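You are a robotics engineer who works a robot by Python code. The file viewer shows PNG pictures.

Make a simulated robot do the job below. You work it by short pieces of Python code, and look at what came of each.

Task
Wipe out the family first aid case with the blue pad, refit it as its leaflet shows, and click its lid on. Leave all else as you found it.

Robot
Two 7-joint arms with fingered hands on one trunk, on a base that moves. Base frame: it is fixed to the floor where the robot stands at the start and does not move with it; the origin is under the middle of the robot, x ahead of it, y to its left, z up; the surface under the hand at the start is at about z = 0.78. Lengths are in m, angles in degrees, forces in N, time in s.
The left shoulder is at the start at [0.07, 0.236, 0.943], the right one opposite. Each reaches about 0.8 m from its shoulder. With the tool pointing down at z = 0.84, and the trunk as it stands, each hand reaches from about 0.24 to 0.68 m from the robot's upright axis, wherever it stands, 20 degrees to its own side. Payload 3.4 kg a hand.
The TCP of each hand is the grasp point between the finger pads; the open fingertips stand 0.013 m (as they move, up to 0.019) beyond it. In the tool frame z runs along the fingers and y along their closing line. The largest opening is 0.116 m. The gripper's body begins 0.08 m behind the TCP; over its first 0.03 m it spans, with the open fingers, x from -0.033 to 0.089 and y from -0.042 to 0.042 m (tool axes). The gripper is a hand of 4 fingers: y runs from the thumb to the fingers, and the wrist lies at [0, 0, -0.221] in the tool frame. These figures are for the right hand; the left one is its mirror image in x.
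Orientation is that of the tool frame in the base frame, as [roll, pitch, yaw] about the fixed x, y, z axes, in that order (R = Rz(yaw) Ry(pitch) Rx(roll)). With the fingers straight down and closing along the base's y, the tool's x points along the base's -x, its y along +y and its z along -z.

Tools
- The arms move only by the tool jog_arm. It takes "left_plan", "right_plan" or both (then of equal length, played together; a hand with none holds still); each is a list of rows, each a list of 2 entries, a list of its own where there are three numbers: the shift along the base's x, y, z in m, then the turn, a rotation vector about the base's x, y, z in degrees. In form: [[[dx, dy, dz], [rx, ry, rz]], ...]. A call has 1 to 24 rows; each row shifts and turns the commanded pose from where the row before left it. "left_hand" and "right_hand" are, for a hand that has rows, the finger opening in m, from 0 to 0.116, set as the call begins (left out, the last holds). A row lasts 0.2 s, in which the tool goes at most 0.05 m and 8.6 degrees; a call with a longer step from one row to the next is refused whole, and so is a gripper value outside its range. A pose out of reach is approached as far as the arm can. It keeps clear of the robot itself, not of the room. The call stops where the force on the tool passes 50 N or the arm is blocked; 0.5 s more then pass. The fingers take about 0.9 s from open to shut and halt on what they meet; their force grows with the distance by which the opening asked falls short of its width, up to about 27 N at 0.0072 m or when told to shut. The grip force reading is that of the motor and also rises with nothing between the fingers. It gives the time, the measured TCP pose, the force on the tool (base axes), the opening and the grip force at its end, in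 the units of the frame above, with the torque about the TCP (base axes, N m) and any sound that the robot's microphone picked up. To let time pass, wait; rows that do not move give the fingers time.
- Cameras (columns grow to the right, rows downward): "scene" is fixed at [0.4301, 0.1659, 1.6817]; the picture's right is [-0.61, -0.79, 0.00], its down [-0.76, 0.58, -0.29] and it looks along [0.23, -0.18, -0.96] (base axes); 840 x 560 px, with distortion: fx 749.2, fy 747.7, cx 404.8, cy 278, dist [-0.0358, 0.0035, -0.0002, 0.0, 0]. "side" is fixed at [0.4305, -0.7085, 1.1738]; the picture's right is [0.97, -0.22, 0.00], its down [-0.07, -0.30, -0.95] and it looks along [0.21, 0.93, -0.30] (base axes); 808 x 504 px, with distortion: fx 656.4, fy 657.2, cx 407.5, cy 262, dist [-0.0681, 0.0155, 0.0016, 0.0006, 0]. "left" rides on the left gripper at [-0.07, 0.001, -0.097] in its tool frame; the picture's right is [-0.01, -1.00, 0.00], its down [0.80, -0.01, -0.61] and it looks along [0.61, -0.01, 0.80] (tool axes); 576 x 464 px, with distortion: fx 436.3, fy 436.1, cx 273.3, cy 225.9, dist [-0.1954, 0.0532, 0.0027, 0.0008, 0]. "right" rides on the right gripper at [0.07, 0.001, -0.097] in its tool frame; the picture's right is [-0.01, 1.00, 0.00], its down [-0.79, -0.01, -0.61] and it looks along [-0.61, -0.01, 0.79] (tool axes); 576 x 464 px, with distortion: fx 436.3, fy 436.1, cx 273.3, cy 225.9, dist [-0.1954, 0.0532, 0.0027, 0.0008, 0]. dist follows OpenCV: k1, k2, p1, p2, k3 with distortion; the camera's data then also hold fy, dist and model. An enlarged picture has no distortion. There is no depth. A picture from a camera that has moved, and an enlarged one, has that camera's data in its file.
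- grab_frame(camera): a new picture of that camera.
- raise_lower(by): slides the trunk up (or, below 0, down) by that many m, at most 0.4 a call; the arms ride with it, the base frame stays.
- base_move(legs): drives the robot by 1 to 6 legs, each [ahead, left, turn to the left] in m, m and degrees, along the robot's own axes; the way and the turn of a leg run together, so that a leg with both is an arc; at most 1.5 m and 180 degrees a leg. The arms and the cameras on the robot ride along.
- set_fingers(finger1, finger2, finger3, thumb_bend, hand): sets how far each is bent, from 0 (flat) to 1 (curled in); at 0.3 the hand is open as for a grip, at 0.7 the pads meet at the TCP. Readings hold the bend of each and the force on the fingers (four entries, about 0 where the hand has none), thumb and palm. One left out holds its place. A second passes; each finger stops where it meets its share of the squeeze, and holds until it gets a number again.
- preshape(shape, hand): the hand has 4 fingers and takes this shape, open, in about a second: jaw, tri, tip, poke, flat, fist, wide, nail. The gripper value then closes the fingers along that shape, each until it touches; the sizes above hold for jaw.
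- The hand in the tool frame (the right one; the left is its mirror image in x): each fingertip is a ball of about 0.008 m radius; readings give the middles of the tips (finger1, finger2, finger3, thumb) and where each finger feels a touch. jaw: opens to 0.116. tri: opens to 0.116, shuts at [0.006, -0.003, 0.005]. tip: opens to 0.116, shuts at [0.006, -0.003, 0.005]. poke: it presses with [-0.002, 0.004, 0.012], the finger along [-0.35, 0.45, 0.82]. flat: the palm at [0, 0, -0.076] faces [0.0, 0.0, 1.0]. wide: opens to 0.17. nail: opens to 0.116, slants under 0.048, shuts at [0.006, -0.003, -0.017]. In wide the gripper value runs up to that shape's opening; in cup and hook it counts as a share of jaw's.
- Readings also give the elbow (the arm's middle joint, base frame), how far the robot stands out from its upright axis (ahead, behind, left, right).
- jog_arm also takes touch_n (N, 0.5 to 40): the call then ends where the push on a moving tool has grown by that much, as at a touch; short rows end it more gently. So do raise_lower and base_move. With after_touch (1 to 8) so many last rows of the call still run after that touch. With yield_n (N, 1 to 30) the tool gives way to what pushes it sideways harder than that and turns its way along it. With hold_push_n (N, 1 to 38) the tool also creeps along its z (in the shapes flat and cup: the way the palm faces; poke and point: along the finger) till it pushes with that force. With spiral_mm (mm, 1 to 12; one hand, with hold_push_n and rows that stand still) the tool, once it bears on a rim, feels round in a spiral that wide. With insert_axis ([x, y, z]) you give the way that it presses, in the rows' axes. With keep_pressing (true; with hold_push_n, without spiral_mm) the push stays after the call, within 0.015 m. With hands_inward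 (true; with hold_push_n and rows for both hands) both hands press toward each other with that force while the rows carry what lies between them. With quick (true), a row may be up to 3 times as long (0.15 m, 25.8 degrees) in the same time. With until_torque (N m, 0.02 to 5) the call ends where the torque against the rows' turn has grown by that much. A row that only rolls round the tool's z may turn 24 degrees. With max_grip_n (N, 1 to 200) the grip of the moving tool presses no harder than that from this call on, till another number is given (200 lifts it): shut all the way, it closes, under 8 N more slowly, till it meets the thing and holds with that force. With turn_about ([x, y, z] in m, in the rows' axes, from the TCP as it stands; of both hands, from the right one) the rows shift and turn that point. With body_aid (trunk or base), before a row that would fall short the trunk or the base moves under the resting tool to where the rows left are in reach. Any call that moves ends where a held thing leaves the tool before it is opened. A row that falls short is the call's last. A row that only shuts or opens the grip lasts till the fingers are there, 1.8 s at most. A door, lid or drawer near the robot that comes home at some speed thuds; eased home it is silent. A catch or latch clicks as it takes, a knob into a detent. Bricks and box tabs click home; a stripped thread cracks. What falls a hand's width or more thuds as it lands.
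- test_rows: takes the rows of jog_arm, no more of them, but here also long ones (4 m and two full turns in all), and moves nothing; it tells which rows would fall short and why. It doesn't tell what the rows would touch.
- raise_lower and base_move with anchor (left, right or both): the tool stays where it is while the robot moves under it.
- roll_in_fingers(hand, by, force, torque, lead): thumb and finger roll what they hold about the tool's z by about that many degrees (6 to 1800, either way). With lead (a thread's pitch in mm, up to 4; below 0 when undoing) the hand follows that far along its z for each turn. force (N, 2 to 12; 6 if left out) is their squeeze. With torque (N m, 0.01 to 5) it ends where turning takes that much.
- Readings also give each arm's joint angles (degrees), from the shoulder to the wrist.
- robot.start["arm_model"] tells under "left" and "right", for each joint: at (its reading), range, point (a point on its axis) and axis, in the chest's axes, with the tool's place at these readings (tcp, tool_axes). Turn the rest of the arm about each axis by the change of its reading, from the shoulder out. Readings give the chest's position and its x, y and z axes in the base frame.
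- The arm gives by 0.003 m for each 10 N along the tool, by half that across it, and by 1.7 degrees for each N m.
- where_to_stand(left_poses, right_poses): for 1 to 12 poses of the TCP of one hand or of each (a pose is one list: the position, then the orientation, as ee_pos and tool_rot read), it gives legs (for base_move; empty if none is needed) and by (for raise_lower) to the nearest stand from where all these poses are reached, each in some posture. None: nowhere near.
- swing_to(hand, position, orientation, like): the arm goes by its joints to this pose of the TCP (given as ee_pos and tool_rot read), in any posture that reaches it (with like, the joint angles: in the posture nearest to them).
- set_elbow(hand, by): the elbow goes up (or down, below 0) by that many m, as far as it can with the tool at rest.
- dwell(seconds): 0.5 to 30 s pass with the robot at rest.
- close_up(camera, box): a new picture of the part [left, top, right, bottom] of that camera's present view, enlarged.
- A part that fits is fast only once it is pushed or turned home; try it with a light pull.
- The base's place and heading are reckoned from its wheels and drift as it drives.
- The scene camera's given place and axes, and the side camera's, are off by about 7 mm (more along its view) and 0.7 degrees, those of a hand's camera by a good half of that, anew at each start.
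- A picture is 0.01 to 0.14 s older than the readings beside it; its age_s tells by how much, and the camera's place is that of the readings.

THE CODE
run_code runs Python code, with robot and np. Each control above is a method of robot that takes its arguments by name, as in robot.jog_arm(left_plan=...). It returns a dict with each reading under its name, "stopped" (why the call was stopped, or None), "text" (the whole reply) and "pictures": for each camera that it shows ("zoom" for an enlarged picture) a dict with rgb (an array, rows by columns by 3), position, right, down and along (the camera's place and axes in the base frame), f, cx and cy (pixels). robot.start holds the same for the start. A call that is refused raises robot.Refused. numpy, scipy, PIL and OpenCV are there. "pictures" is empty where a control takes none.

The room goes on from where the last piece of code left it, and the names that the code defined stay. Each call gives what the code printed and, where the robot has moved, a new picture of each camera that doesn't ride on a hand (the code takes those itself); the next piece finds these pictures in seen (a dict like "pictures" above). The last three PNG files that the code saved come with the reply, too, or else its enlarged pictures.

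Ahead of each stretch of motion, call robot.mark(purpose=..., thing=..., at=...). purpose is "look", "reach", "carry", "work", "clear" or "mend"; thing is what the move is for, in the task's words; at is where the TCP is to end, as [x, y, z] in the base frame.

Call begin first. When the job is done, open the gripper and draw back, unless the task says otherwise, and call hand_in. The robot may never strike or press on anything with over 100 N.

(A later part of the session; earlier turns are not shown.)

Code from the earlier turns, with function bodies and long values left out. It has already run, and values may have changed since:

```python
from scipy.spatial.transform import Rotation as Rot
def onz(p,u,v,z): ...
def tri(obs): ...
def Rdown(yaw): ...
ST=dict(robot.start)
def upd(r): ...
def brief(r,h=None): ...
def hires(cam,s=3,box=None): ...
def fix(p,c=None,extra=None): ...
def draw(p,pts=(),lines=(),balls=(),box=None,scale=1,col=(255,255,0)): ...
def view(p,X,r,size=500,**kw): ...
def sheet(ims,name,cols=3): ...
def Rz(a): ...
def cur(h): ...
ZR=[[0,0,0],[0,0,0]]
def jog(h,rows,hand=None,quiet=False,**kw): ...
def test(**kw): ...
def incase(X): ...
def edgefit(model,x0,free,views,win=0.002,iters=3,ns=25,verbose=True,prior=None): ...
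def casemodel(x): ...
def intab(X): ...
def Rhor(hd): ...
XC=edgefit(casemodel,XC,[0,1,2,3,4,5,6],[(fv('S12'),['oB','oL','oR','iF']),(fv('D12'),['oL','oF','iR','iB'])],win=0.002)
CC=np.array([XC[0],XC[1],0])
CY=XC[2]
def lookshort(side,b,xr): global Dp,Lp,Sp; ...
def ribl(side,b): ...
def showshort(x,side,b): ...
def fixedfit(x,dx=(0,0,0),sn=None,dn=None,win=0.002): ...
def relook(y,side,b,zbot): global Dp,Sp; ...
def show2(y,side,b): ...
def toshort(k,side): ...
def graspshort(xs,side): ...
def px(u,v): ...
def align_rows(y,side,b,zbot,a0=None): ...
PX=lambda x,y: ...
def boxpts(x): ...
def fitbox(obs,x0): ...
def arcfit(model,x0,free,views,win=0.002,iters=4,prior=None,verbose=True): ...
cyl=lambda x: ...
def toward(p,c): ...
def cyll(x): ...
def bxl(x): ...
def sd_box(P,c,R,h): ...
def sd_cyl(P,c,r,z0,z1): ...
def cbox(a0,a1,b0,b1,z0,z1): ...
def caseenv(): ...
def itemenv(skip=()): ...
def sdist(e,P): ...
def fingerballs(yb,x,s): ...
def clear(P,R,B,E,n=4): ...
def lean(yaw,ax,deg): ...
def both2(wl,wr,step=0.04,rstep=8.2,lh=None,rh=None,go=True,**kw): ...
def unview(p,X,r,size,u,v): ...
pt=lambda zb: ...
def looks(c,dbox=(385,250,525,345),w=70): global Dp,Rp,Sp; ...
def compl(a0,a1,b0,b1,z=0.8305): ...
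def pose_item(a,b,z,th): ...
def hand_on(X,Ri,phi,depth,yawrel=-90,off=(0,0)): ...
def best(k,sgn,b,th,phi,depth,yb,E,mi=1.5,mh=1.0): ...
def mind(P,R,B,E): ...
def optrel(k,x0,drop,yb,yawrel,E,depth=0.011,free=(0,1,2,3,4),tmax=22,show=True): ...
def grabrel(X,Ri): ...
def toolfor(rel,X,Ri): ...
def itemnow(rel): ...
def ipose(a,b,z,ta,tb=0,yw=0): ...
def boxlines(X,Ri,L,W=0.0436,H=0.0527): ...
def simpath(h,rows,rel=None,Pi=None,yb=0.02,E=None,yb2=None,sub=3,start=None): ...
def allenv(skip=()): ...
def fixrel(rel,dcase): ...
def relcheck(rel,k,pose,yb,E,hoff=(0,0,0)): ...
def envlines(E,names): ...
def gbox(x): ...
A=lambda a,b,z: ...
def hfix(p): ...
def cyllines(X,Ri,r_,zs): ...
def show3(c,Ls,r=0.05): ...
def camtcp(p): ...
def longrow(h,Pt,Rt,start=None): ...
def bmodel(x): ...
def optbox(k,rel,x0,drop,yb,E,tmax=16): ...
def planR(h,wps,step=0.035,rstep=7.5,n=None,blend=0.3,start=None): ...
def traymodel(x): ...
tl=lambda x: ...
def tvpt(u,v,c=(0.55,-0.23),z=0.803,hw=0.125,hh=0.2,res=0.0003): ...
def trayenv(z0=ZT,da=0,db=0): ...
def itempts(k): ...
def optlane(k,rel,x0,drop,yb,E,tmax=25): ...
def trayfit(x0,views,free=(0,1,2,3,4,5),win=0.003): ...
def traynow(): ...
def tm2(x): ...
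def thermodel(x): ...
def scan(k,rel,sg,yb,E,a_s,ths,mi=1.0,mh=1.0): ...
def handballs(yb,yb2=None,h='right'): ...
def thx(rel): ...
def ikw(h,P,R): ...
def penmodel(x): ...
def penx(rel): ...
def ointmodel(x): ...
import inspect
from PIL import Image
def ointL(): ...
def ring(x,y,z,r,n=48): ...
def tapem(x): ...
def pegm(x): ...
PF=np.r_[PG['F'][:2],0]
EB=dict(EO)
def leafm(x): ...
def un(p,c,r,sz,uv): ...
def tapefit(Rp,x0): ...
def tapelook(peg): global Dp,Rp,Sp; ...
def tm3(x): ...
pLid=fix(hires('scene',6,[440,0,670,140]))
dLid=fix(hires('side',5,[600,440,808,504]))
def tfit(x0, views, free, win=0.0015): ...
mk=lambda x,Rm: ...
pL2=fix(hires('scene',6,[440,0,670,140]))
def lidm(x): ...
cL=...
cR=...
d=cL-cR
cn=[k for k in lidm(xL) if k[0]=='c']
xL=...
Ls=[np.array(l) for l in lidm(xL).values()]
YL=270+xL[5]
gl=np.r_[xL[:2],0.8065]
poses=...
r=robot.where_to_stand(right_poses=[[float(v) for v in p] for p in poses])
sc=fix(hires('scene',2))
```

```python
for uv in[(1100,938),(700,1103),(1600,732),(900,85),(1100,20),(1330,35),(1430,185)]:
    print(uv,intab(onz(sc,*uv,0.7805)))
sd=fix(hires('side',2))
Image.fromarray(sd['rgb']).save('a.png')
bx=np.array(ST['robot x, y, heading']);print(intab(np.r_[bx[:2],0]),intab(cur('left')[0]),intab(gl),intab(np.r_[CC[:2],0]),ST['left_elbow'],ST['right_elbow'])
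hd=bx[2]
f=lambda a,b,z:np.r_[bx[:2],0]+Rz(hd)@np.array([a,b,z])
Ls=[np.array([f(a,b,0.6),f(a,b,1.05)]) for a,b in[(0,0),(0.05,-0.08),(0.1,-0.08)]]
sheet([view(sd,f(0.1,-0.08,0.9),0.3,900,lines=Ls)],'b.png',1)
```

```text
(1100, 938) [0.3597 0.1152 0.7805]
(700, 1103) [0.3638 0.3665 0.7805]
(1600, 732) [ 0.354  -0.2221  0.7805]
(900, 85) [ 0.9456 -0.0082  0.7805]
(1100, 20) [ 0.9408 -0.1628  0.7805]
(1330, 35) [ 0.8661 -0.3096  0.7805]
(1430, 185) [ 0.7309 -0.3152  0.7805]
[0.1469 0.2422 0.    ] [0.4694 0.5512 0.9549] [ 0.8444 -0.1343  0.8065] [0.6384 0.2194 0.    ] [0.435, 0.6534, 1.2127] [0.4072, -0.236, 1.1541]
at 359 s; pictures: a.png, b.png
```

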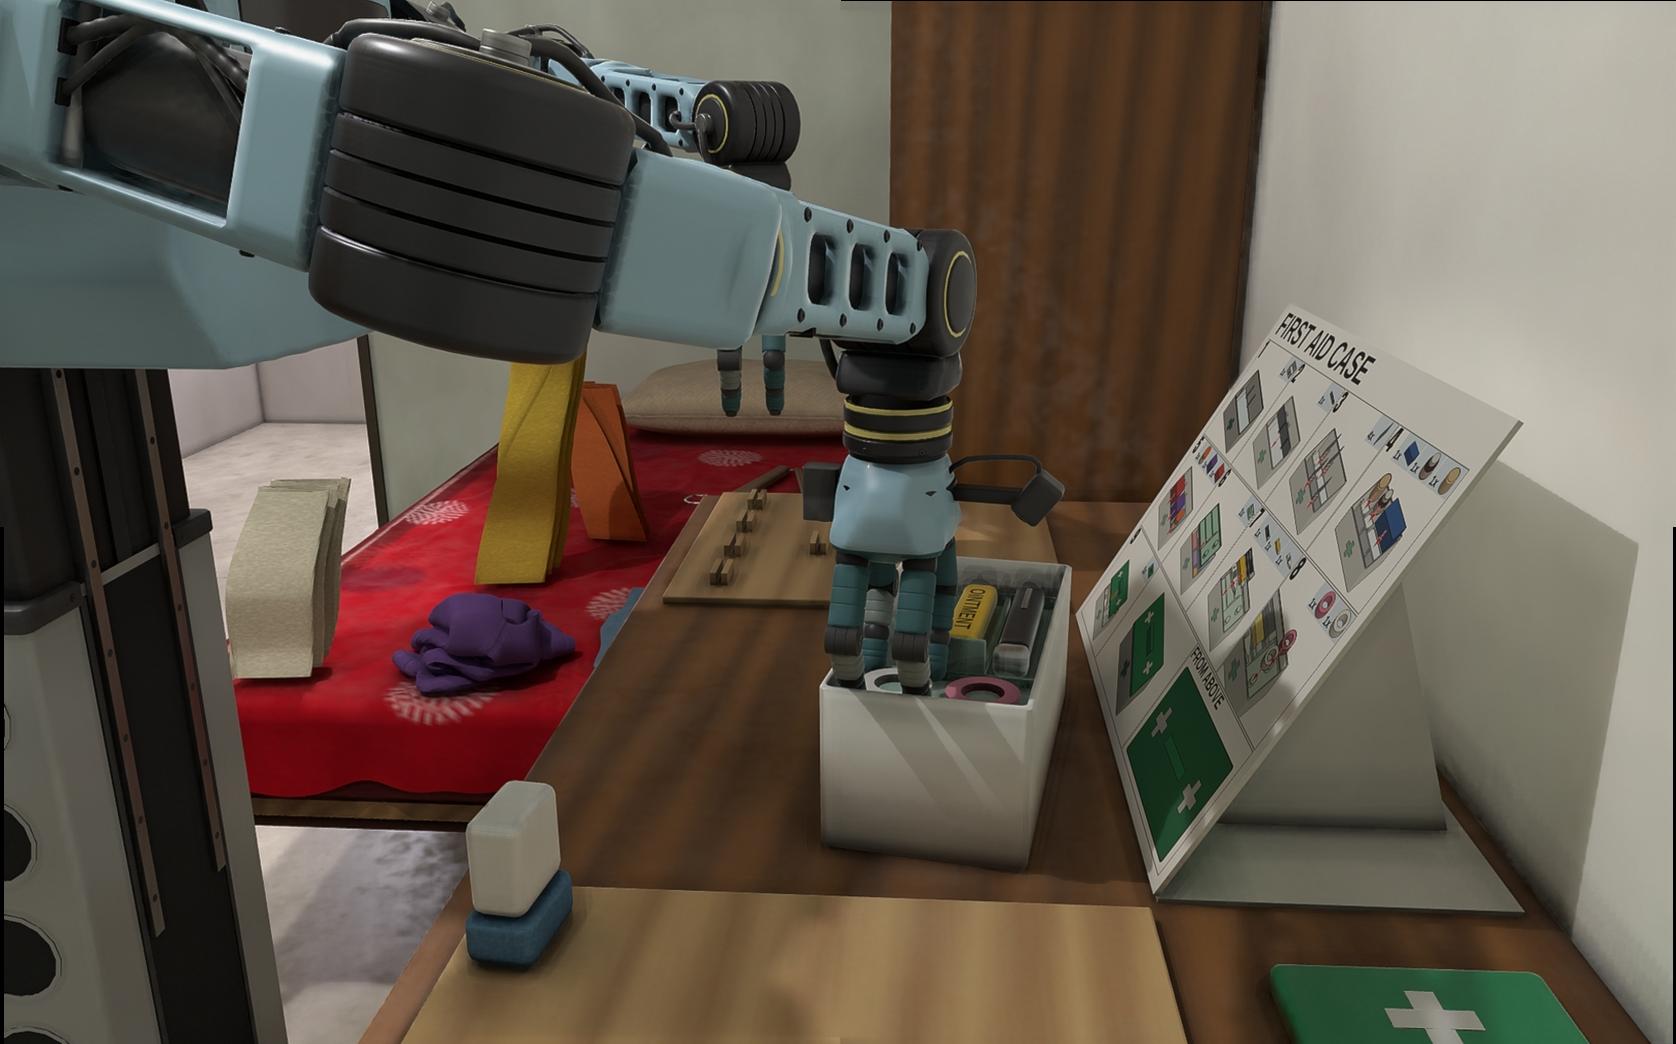

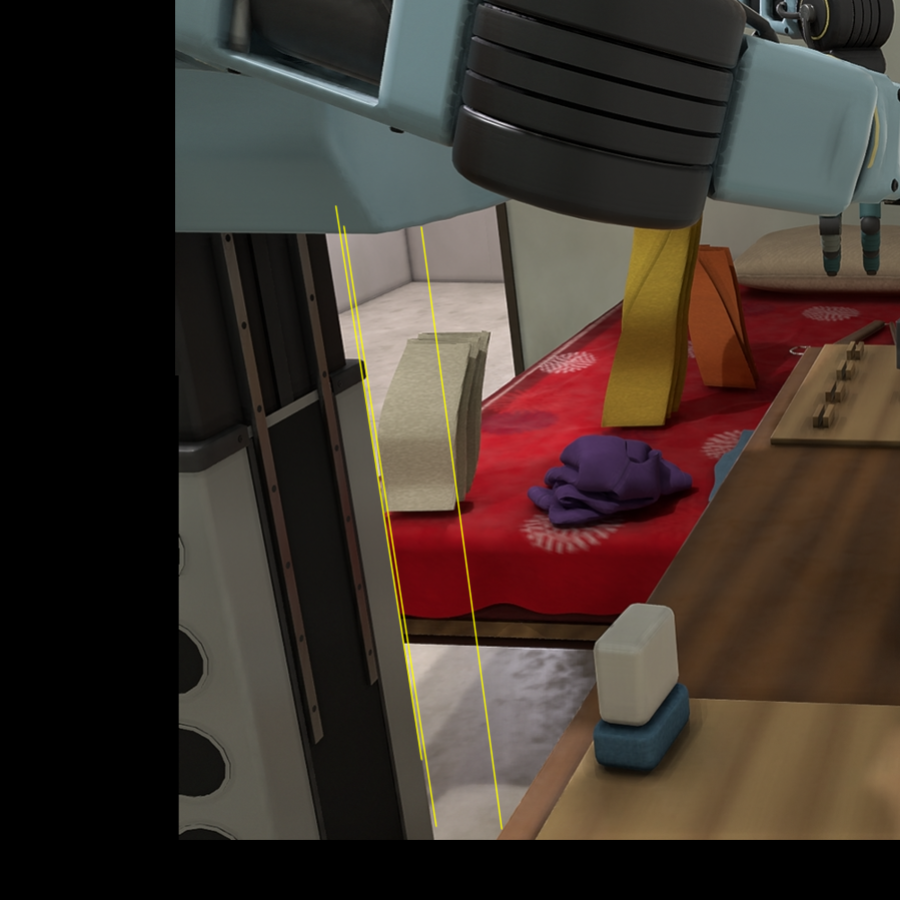

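```python
bx=np.array(ST['robot x, y, heading']);TH=15.0
net=Rz(-16)@np.array([0.075,-0.07,0]);b1=np.r_[bx[:2],0]+net
loc=Rz(-bx[2]-TH/2)@net/np.sinc(TH/2/180);print(loc)
hov=gl+[0,0,0.06]
pre=np.r_[bx[:2],0]+Rz(-TH)@(hov-b1);print(pre,intab(pre))
def ikat(P,R):
    Pp=np.r_[bx[:2],0]+Rz(-TH)@(P-b1);return ikw('right',Pp,Rz(-TH)@R)
for P,y in((gl,YL),(np.r_[CC[:2],0.895],270+CY),(np.r_[CC[:2],0.95],270+CY)): print(ikat(P,Rdown(y)))
P_,R=cur('right')
w=[(P_+np.array(A(2,0,30)),None),(P_+np.array(A(2,-25,52)),328),(np.r_[P_[:2]+0.45*(pre[:2]-P_[:2]),0.92],290),(pre,YL-TH)]
rows=planR('right',w,step=0.032)
EB['white']=('c',PF,0.0215,0.847,0.866);EB.pop('whiteT',None)
print(len(rows));simpath('right',rows,None,None,0.026,EB);print(np.round([r[0]+r[1] for r in rows],3))
test(right_plan=rows)
```

```text
[ 0.0661 -0.0788  0.    ]
[ 0.5837 -0.391   0.8665] [ 0.6688 -0.215   0.8665]
(array([ 68.4287,  53.6833, -90.4062,  56.8741, -90.9688,  68.1622,  18.3666]), np.float64(8.079470395695802e-05))
(array([  62.9261,   27.7912,  -76.9753,  104.4629, -113.0939,   95.3832,   98.6093]), np.float64(0.008232106119530045))
(array([ 84.4155,  29.7047, -90.7061, 106.9219, -95.6003,  88.0374, 103.1337]), np.float64(1.3714548697146586e-05))
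16
0:wallR 2; 1:wallF 9; 2:wallR 24; 3:wallR 30; 4:wallR 29; 5:wallR 30; 6:wallR 42; 7:wallR 62; 8:wallR 83; 9:wallB 103; 10:wallB 128; 11:wallB 157; 12:leaflet 184; 13:pad 207; 14:pad 223; 15:pad 238
[[ 0.001 -0.001  0.018  0.     0.     0.   ]
 [-0.006 -0.013  0.025 -0.028 -0.05  -2.732]
 [-0.005 -0.02   0.009 -0.022 -0.037 -4.734]
 [-0.001 -0.026 -0.001  0.    -0.    -7.023]
 [-0.001 -0.026 -0.001  0.    -0.    -7.023]
 [-0.001 -0.026 -0.001 -0.     0.    -7.023]
 [-0.001 -0.028 -0.001  0.    -0.    -6.866]
 [-0.002 -0.029 -0.003  0.     0.    -6.628]
 [-0.002 -0.024 -0.005 -0.    -0.    -7.163]
 [-0.002 -0.025 -0.006  0.    -0.    -7.023]
 [-0.002 -0.028 -0.007 -0.     0.    -7.023]
 [-0.002 -0.028 -0.007  0.     0.    -7.023]
 [-0.002 -0.028 -0.007  0.    -0.    -7.023]
 [-0.002 -0.028 -0.007  0.    -0.    -7.023]
 [-0.002 -0.028 -0.007 -0.     0.    -7.023]
 [-0.001 -0.011 -0.003 -0.     0.    -2.809]]
every row is in reach
right fingertips at the last pose, as now bent (base frame): [[0.551, -0.394, 0.861], [0.571, -0.361, 0.862], [0.615, -0.388, 0.861], [0.595, -0.419, 0.862]]
at 359 s; pictures: scene, side
```

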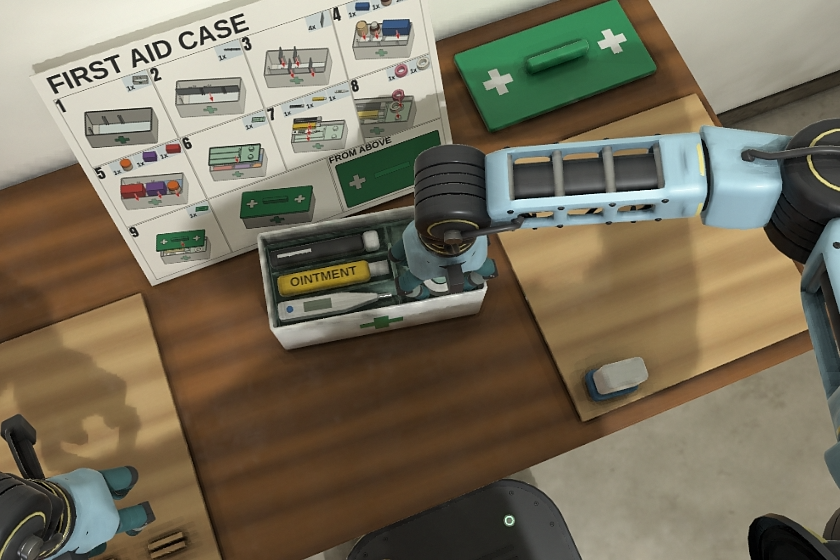

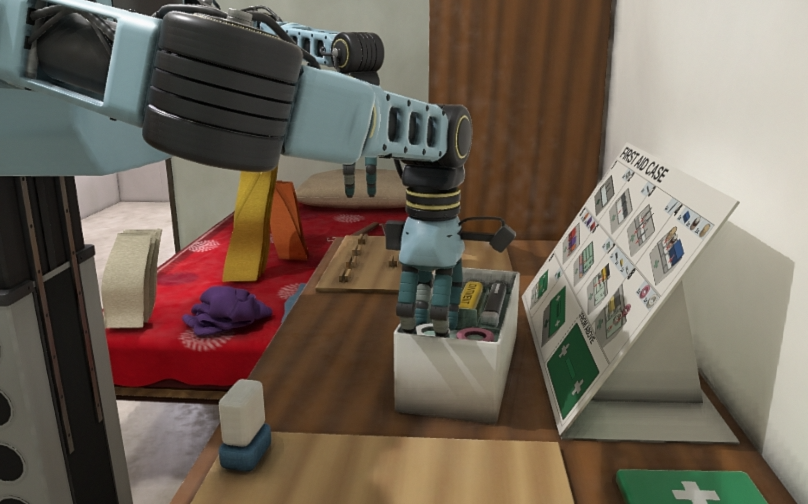

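```python
r1=[[A(0.5,0.3,8),[0,0,0]],[A(1,0.3,15),[0,0,0]],[A(1,0,18),[0,0,0]]]
P1=P_+np.sum([r[0] for r in r1],0)
w=[(P1+np.array(A(0,-25,14)),328),(np.r_[P_[:2]+0.45*(pre[:2]-P_[:2]),0.92],290),(pre,YL-TH)]
rows=r1+planR('right',w,step=0.032,start=(P1,R))
print(len(rows));simpath('right',rows,None,None,0.026,EB)
robot.mark(purpose='reach',thing='lid',at=gl.round(4).tolist())
jog('right',rows)
Sc=fix(hires('scene',6,[245,185,500,360]));Dc=fix(hires('side',5,[380,235,540,430]))
Image.fromarray(Sc['rgb']).save('a.png');Image.fromarray(Dc['rgb']).save('b.png')
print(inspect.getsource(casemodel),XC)
```

```text
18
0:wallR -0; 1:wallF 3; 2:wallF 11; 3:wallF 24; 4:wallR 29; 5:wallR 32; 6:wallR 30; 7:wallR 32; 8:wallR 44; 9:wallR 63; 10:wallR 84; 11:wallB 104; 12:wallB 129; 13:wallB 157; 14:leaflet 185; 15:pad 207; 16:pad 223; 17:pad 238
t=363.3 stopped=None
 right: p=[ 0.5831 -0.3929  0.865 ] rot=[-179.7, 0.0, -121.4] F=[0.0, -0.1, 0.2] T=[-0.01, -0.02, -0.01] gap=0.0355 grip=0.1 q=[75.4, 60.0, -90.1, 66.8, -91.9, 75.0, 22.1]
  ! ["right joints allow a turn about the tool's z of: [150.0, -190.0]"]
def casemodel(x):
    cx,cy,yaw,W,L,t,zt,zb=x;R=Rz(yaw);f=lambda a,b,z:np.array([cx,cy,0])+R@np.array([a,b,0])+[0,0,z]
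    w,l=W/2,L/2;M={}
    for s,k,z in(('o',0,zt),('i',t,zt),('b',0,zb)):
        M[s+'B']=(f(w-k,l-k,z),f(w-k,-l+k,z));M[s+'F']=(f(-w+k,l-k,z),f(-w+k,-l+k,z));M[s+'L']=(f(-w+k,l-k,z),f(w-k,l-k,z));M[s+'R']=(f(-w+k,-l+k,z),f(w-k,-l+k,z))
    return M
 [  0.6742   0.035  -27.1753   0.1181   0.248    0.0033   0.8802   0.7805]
at 363 s; pictures: scene, side, a.png, b.png
```

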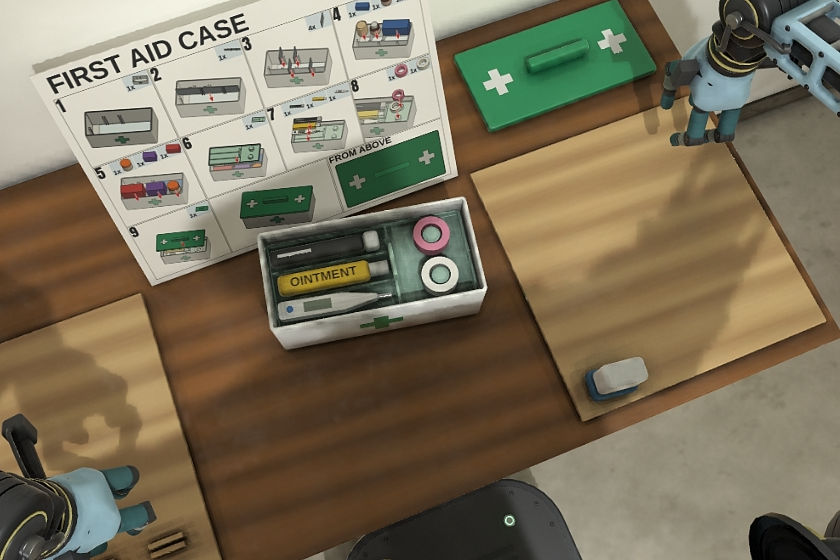

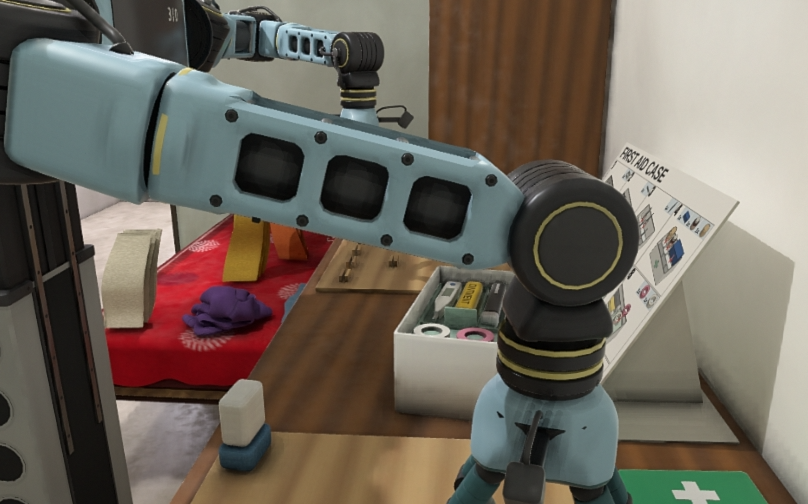

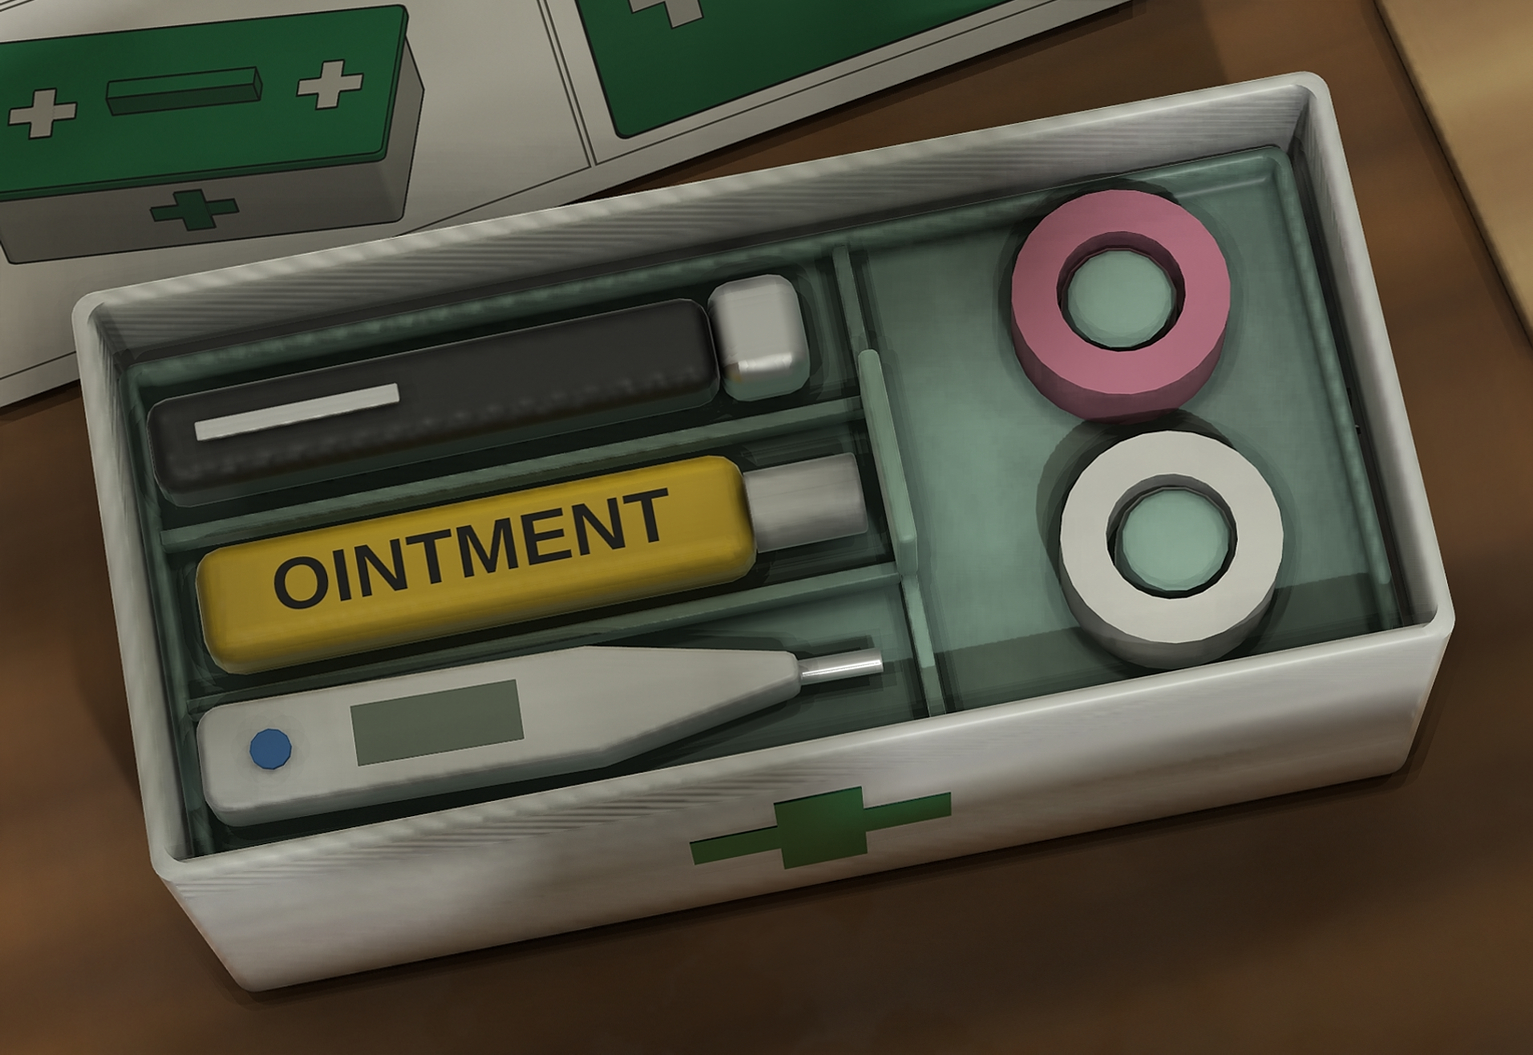

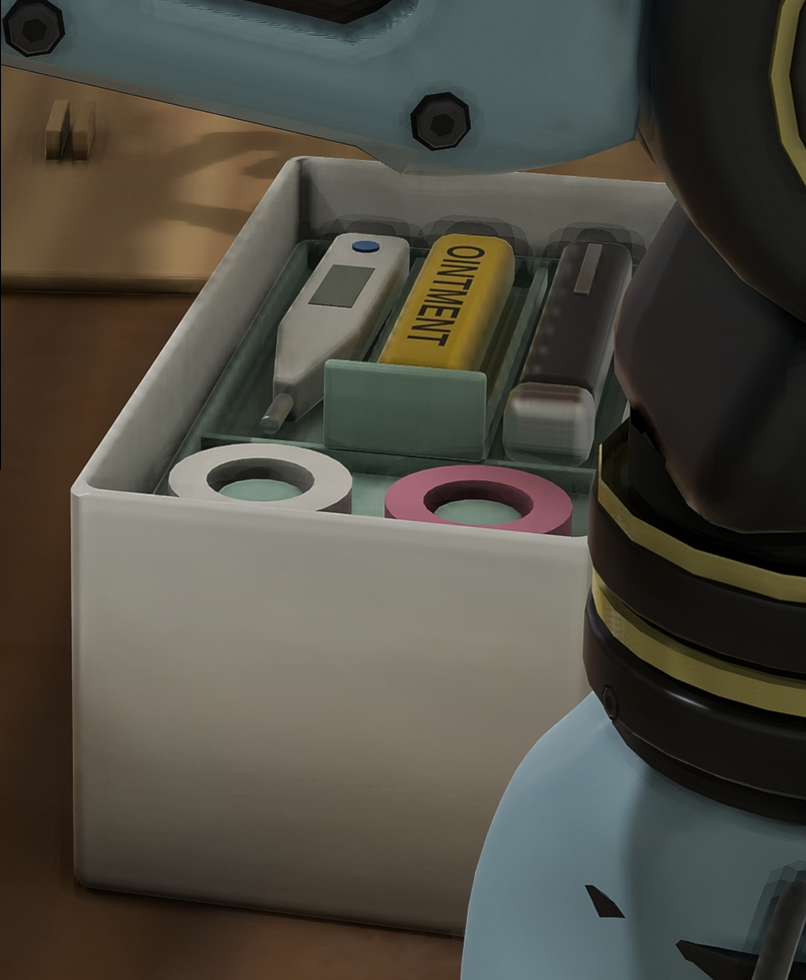

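```python
for nm,a,b in [('clip tail back',(195,422),(603,245)),('clip tail front',(197,441),(588,244)),('clip head back',(397,384),(589,293)),('clip head front',(399,402),(573,292)),('button',(270,749),(366,246)),('lcd1',(351,705),(375,268)),('lcd2',(516,680),(355,308)),('lcd3',(524,739),(308,304)),('lcd4',(359,766),(329,265)),('pink',(1120,291),(478,504)),('white',(1171,536),(260,481)),('O',(301,583),(465,254))]:
    X,e=tri([(Sc,*a),(Dc,*b)]);print(nm,incase(X),e.round(4))
XC2=edgefit(casemodel,XC,[0,1,2],[(Sc,['oB','oL','oR','iF','bF']),(Dc,[('oF',0.1,0.9),('iR',0.1,0.7)])],win=0.001);print(XC2-XC)
Ll=hires('scene',6,[270,70,420,170]);Image.fromarray(Ll['rgb']).save('a.png')
sheet([view(Sc,np.r_[CC[:2],0.86],0.14,1300,lines=[np.array(l) for l in casemodel(XC2).values()])],'b.png',1)
```

```text
clip tail back [0.0342 0.1051 0.8667] [0.0001 0.0001]
clip tail front [0.0301 0.1052 0.8667] [0. 0.]
clip head back [0.0346 0.0654 0.8666] [0.0004 0.0004]
clip head front [0.0306 0.0655 0.8666] [0.0001 0.0001]
button [-0.0324  0.101   0.8621] [0.0001 0.0001]
lcd1 [-0.0268  0.0845  0.8618] [0. 0.]
lcd2 [-0.0272  0.0529  0.8612] [0.0006 0.0006]
lcd3 [-0.0397  0.0531  0.8613] [0.0001 0.0001]
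lcd4 [-0.0394  0.0847  0.8616] [0.0004 0.0004]
pink [ 0.026  -0.0769  0.8658] [0. 0.]
white [-0.0254 -0.0762  0.8658] [0. 0.]
O [-0.0023  0.0898  0.8662] [0.0001 0.0001]
{'sc:oB': (25, 0.03, 0.05), 'sc:oL': (25, -0.04, 0.02), 'sc:oR': (25, 0.09, 0.03), 'sc:iF': (25, -0.05, 0.02), 'sc:bF': (25, 0.06, 0.02), 'si:oF': (25, -0.06, 0.08), 'si:iR': (25, -0.11, 0.16)}
[ 0.     -0.     -0.0338  0.      0.      0.      0.      0.    ]
at 363 s; pictures: a.png, b.png
```

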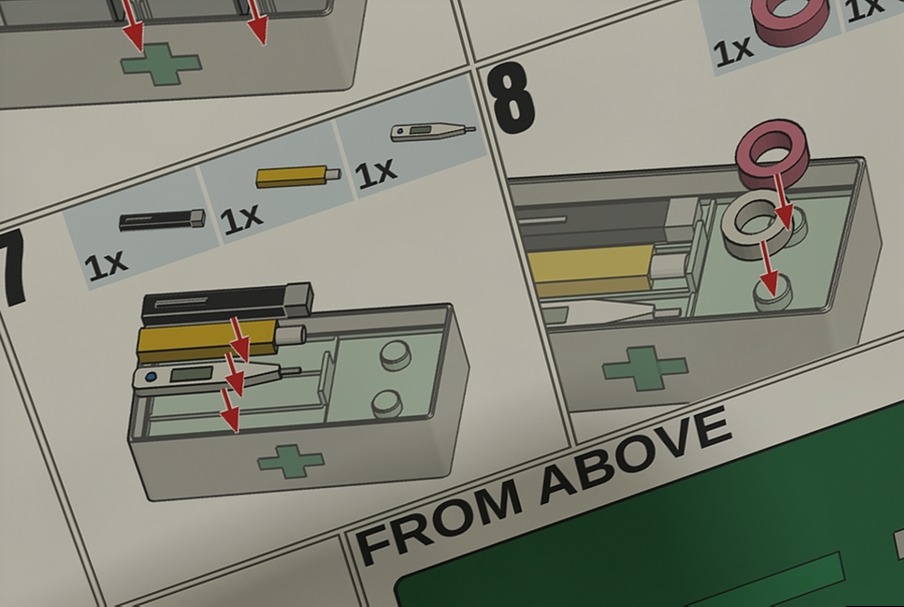

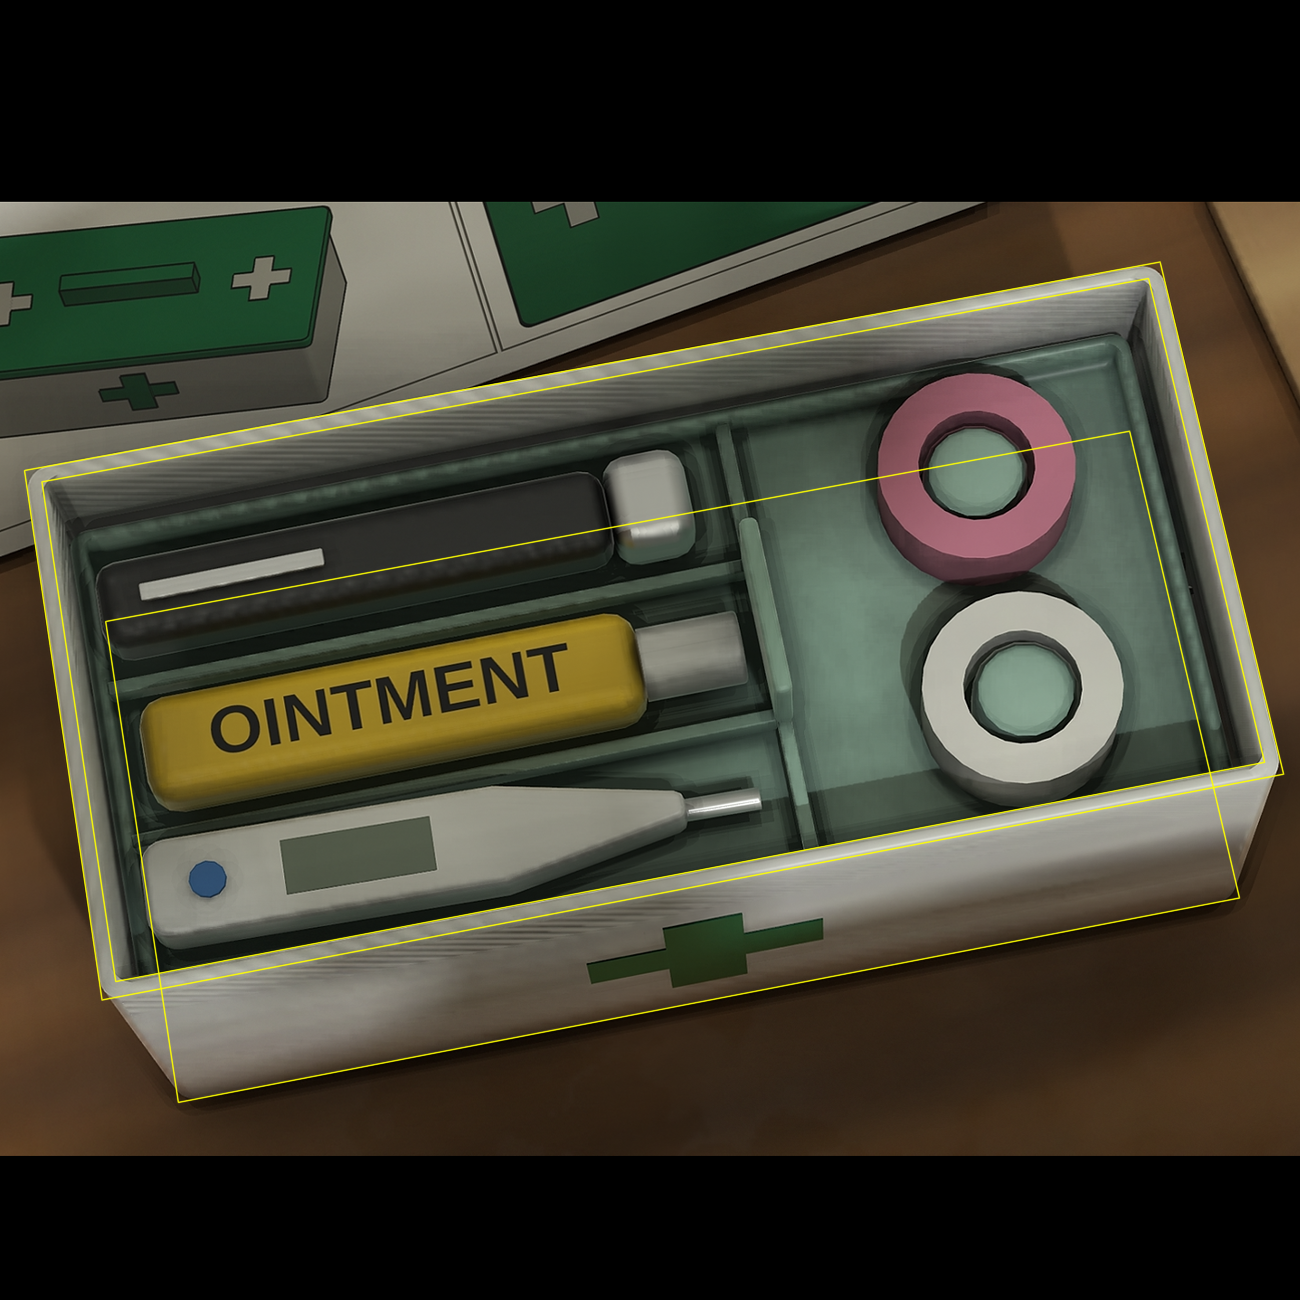

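```python
r=upd(robot.base_move(legs=[[float(loc[0]),float(loc[1]),TH]]))
brief(r,'right');print(r['stopped'],ST['robot x, y, heading'],b1,ST['chest position'],ST['left_ee_pos'])
print([l for l in r['text'].split('\n') if l and not l.startswith(('t:','left_','right_','trunk','robot x','stands','chest'))])
Rp=hires('right',2)
Ls=[np.array(l) for l in lidm(xL).values()]
q=hfix(Rp)
Image.fromarray(draw(q,Ls)).save('a.png') if False else None
sheet([view(q,np.array(xL[:3]),0.11,1200,lines=Ls)],'a.png',1)
```

```text
t=365.2 stopped=None
 right: p=[ 0.774  -0.3623  0.8645] rot=[-179.6, 0.0, -106.3] F=[0.0, -0.6, 0.0] T=[0.01, 0.01, -0.02] gap=0.0355 grip=0.1 q=[75.4, 60.1, -90.2, 67.0, -92.0, 75.0, 22.2]
None [0.2634, 0.1012, -1.7] [0.2608 0.1043 0.    ] [0.2628, 0.101, 1.2073] [0.587, 0.407, 0.9561]
[]
at 365 s; pictures: scene, side, a.png
```

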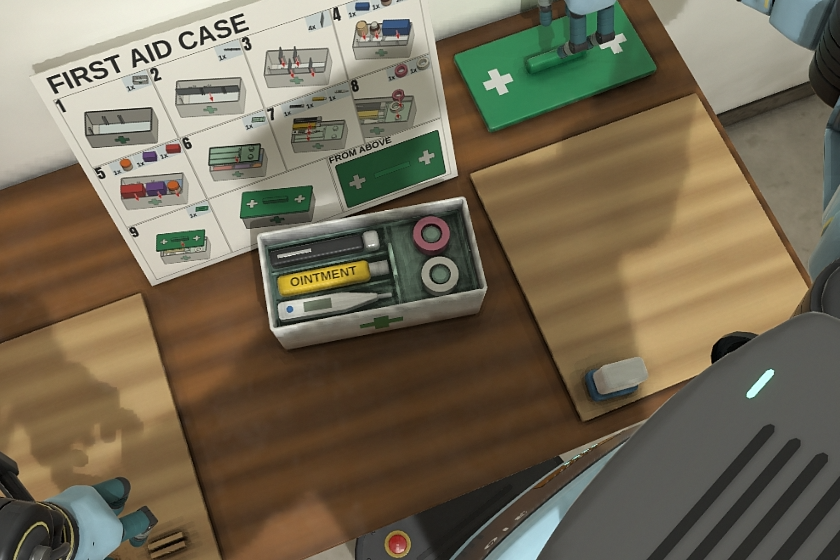

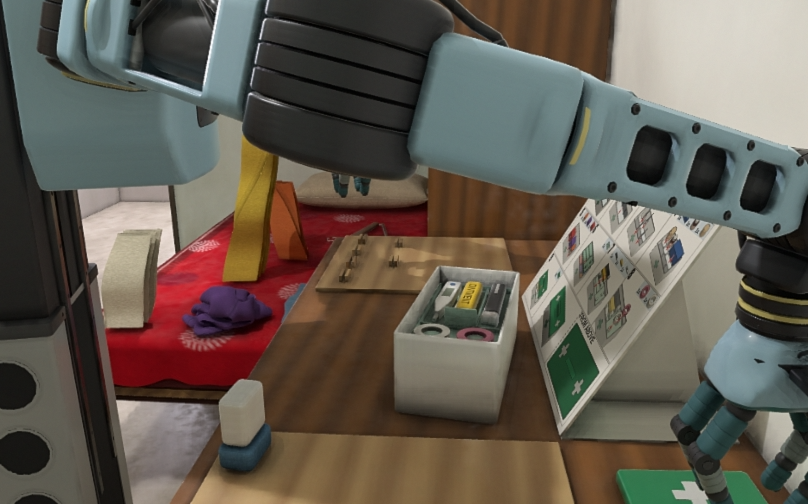

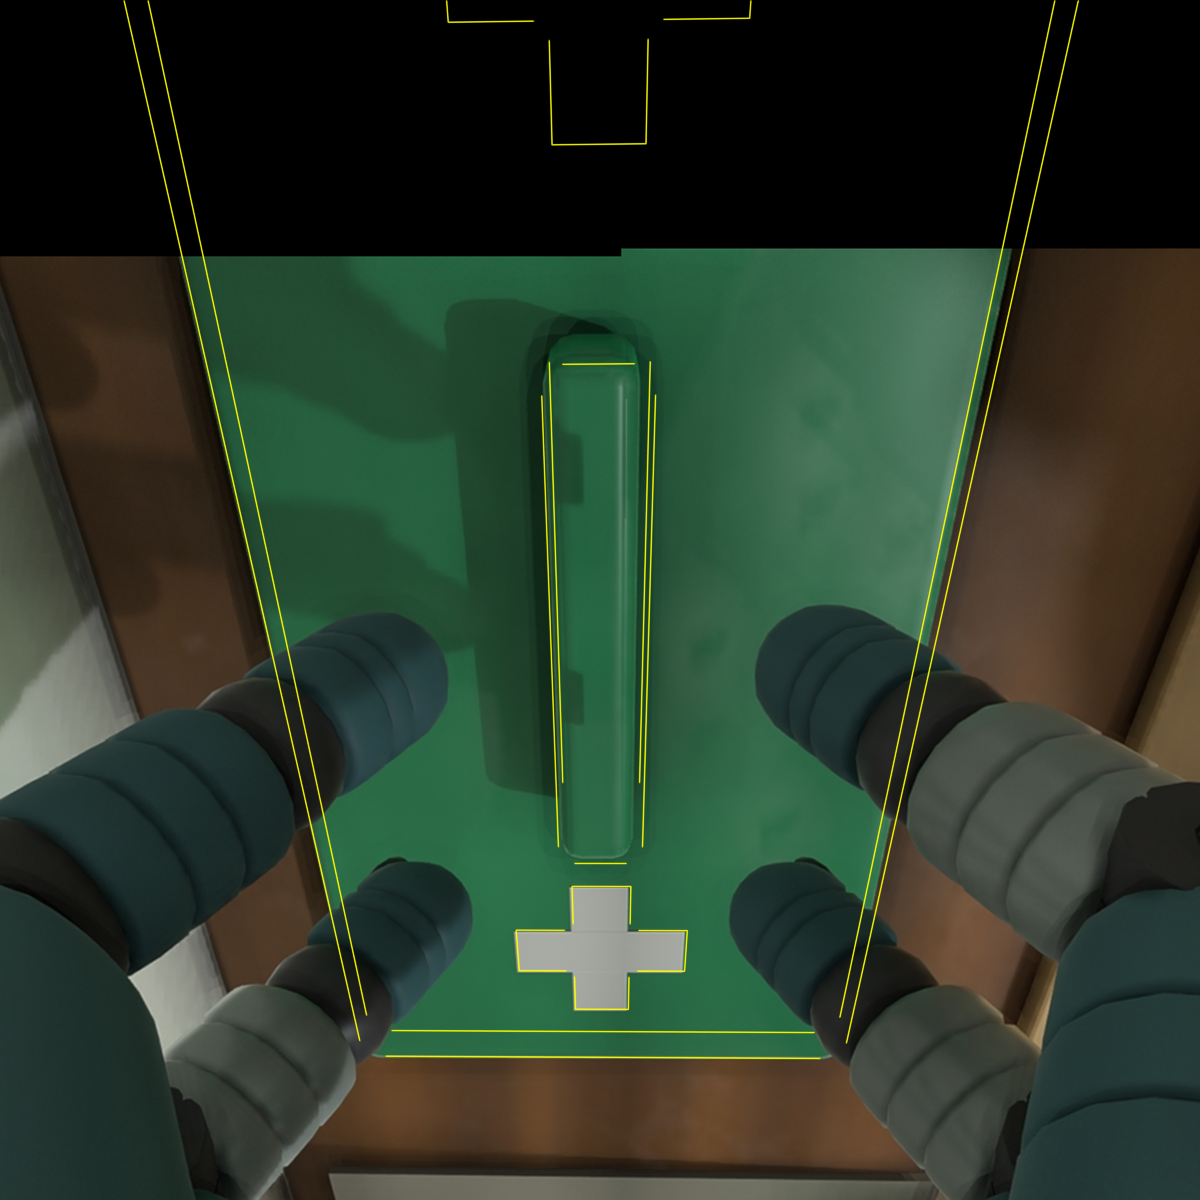

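```python
cnL=[k for k in lidm(xL) if k[:2]=='cL']
xh=xL.copy()
xh=edgefit(lidm,xh,[0,1,2,5,9,12],[(q,cnL+['eL',('eB',0.3,0.55),('eF',0.3,0.55),'hB','hF'])],win=0.0018,ns=8,iters=4)
print(xh.round(4),(xh-xL).round(4))
P_,R=cur('right');print(R.T@(xh[:3]-P_),camtcp(Rp)-P_)
sheet([view(q,np.array(xL[:3]),0.08,1200,lines=[np.array(l) for l in lidm(xh).values()])],'a.png',1)
```

```text
{'ri:cLap': (8, 0.05, 0.0), 'ri:cLbp': (8, 0.03, 0.0), 'ri:cLsp1': (8, 0.05, 0.0), 'ri:cLtp1': (8, -0.03, 0.03), 'ri:cLsp2': (8, -0.06, 0.0), 'ri:cLtp2': (8, 0.02, 0.03), 'ri:cLam': (8, -0.02, 0.02), 'ri:cLbm': (8, -0.03, 0.0), 'ri:cLsm1': (8, -0.1, 0.0), 'ri:cLtm1': (8, 0.0, 0.01), 'ri:cLsm2': (8, 0.05, 0.0), 'ri:cLtm2': (8, 0.01, 0.01), 'ri:eL': (8, 0.0, 0.04), 'ri:eB': (8, -0.01, 0.05), 'ri:eF': (7, -0.02, 0.01), 'ri:hB': (8, 0.0, 0.16), 'ri:hF': (8, 0.02, 0.03)}
[  0.7754  -0.3624   0.7935   0.       0.     -16.1195   0.088    0.02     0.0066   0.1255   0.257    0.011    0.0068   0.044    0.022 ] [ 0.0007 -0.0005  0.0008  0.      0.      0.2186  0.      0.      0.     -0.0015  0.      0.     -0.0012  0.      0.    ]
[-0.0003 -0.0008  0.071 ] [0.0009 0.0002 0.0009]
at 365 s; pictures: a.png
```

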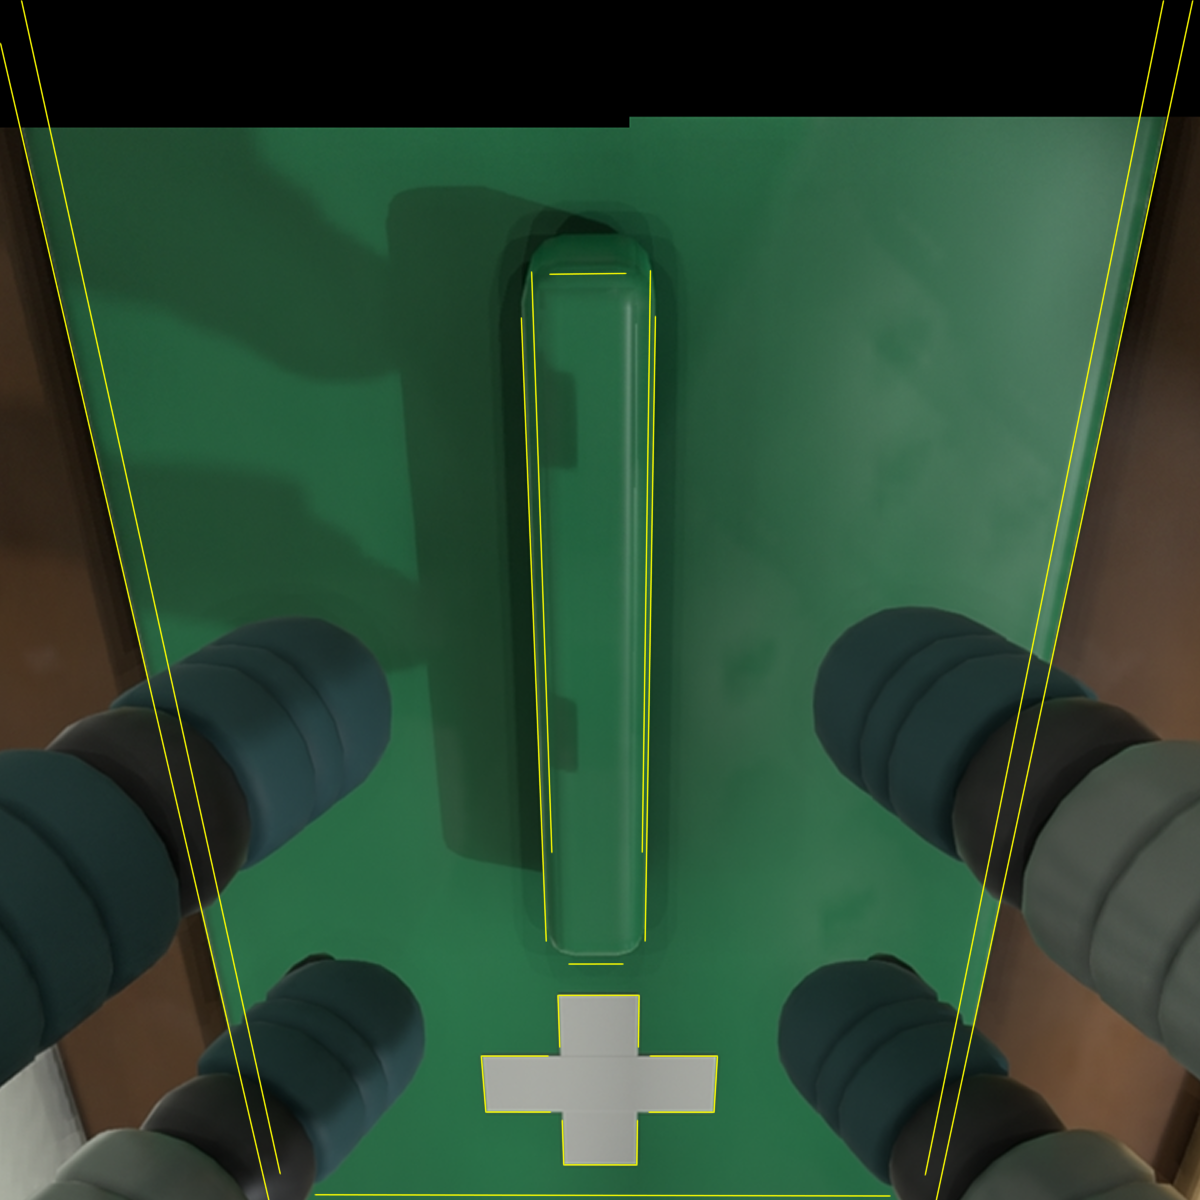

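```python
gl2=np.r_[xh[:2],0.8085];YL2=270+xh[5]
rows=planR('right',[(gl2,YL2)],step=0.02);print(rows)
jog('right',rows,quiet=True)
jog('right',[ZR,ZR],hand=0,max_grip_n=16)
print(ST['right_fingertips'],ST['right_finger forces'])
Rp=hires('right',2);q=hfix(Rp)
x2=edgefit(lidm,xh,[0,1,2,5],[(q,cnL+['eL','hB','hF'])],win=0.002,ns=8,iters=4)
P_,R=cur('right');print(x2[:6],R.T@(x2[:3]-P_))
pL3=fix(hires('scene',6,[440,0,670,140]));dL3=fix(hires('side',5,[600,420,808,504]))
Ls=[np.array(l) for l in lidm(xL).values()]
sheet([view(q,np.array(xL[:3]),0.08,700,lines=[np.array(l) for l in lidm(x2).values()]),view(pL3,xL[:3],0.14,700,lines=Ls)],'a.png',2)
```

```text
[[[0.00027, -2e-05, -0.0112], [0.022, 0.077, 0.036]], [[0.00045, -4e-05, -0.01867], [0.037, 0.128, 0.06]], [[0.00045, -4e-05, -0.01867], [0.037, 0.128, 0.06]], [[0.00018, -2e-05, -0.00747], [0.015, 0.051, 0.024]]]
  ! ["right joints allow a turn about the tool's z of: [150.0, -190.0]"]
t=368.6 stopped=None
 right: p=[ 0.776  -0.3622  0.8081] rot=[-179.9, 0.0, -106.2] F=[0.0, 0.8, -1.3] T=[0.05, -0.01, 0.0] gap=0.0119 grip=15.7 q=[69.3, 54.9, -90.7, 58.8, -91.2, 68.5, 19.2]
  ! ["right joints allow a turn about the tool's z of: [150.0, -190.0]"]
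[[0.0185, 0.0115, 0.0041], [-0.0183, 0.0117, 0.0035], [-0.0193, -0.0114, 0.0041], [0.0182, -0.0121, 0.0038]] [14.8, 14.2, 14.8, 0.0, 14.3, 0.1]
{'ri:cLap': (8, -0.0, 0.01), 'ri:cLbp': (8, -0.03, 0.0), 'ri:cLsp1': (8, 0.05, 0.0), 'ri:cLtp1': (8, -0.02, 0.02), 'ri:cLsp2': (8, -0.08, 0.0), 'ri:cLtp2': (8, 0.03, 0.02), 'ri:cLam': (8, 0.0, 0.01), 'ri:cLbm': (8, 0.47, 0.2), 'ri:cLsm1': (8, 0.04, 0.0), 'ri:cLtm1': (8, 0.03, 0.02), 'ri:cLsm2': (8, 0.17, 0.0), 'ri:cLtm2': (8, -0.0, 0.02), 'ri:eL': (8, 0.22, 0.06), 'ri:hB': (8, 0.14, 0.08), 'ri:hF': (8, -0.11, 0.01)}
[  0.7761  -0.3623   0.7936   0.       0.     -15.8215] [ 0.     -0.      0.0145]
at 369 s; pictures: scene, side, a.png
```

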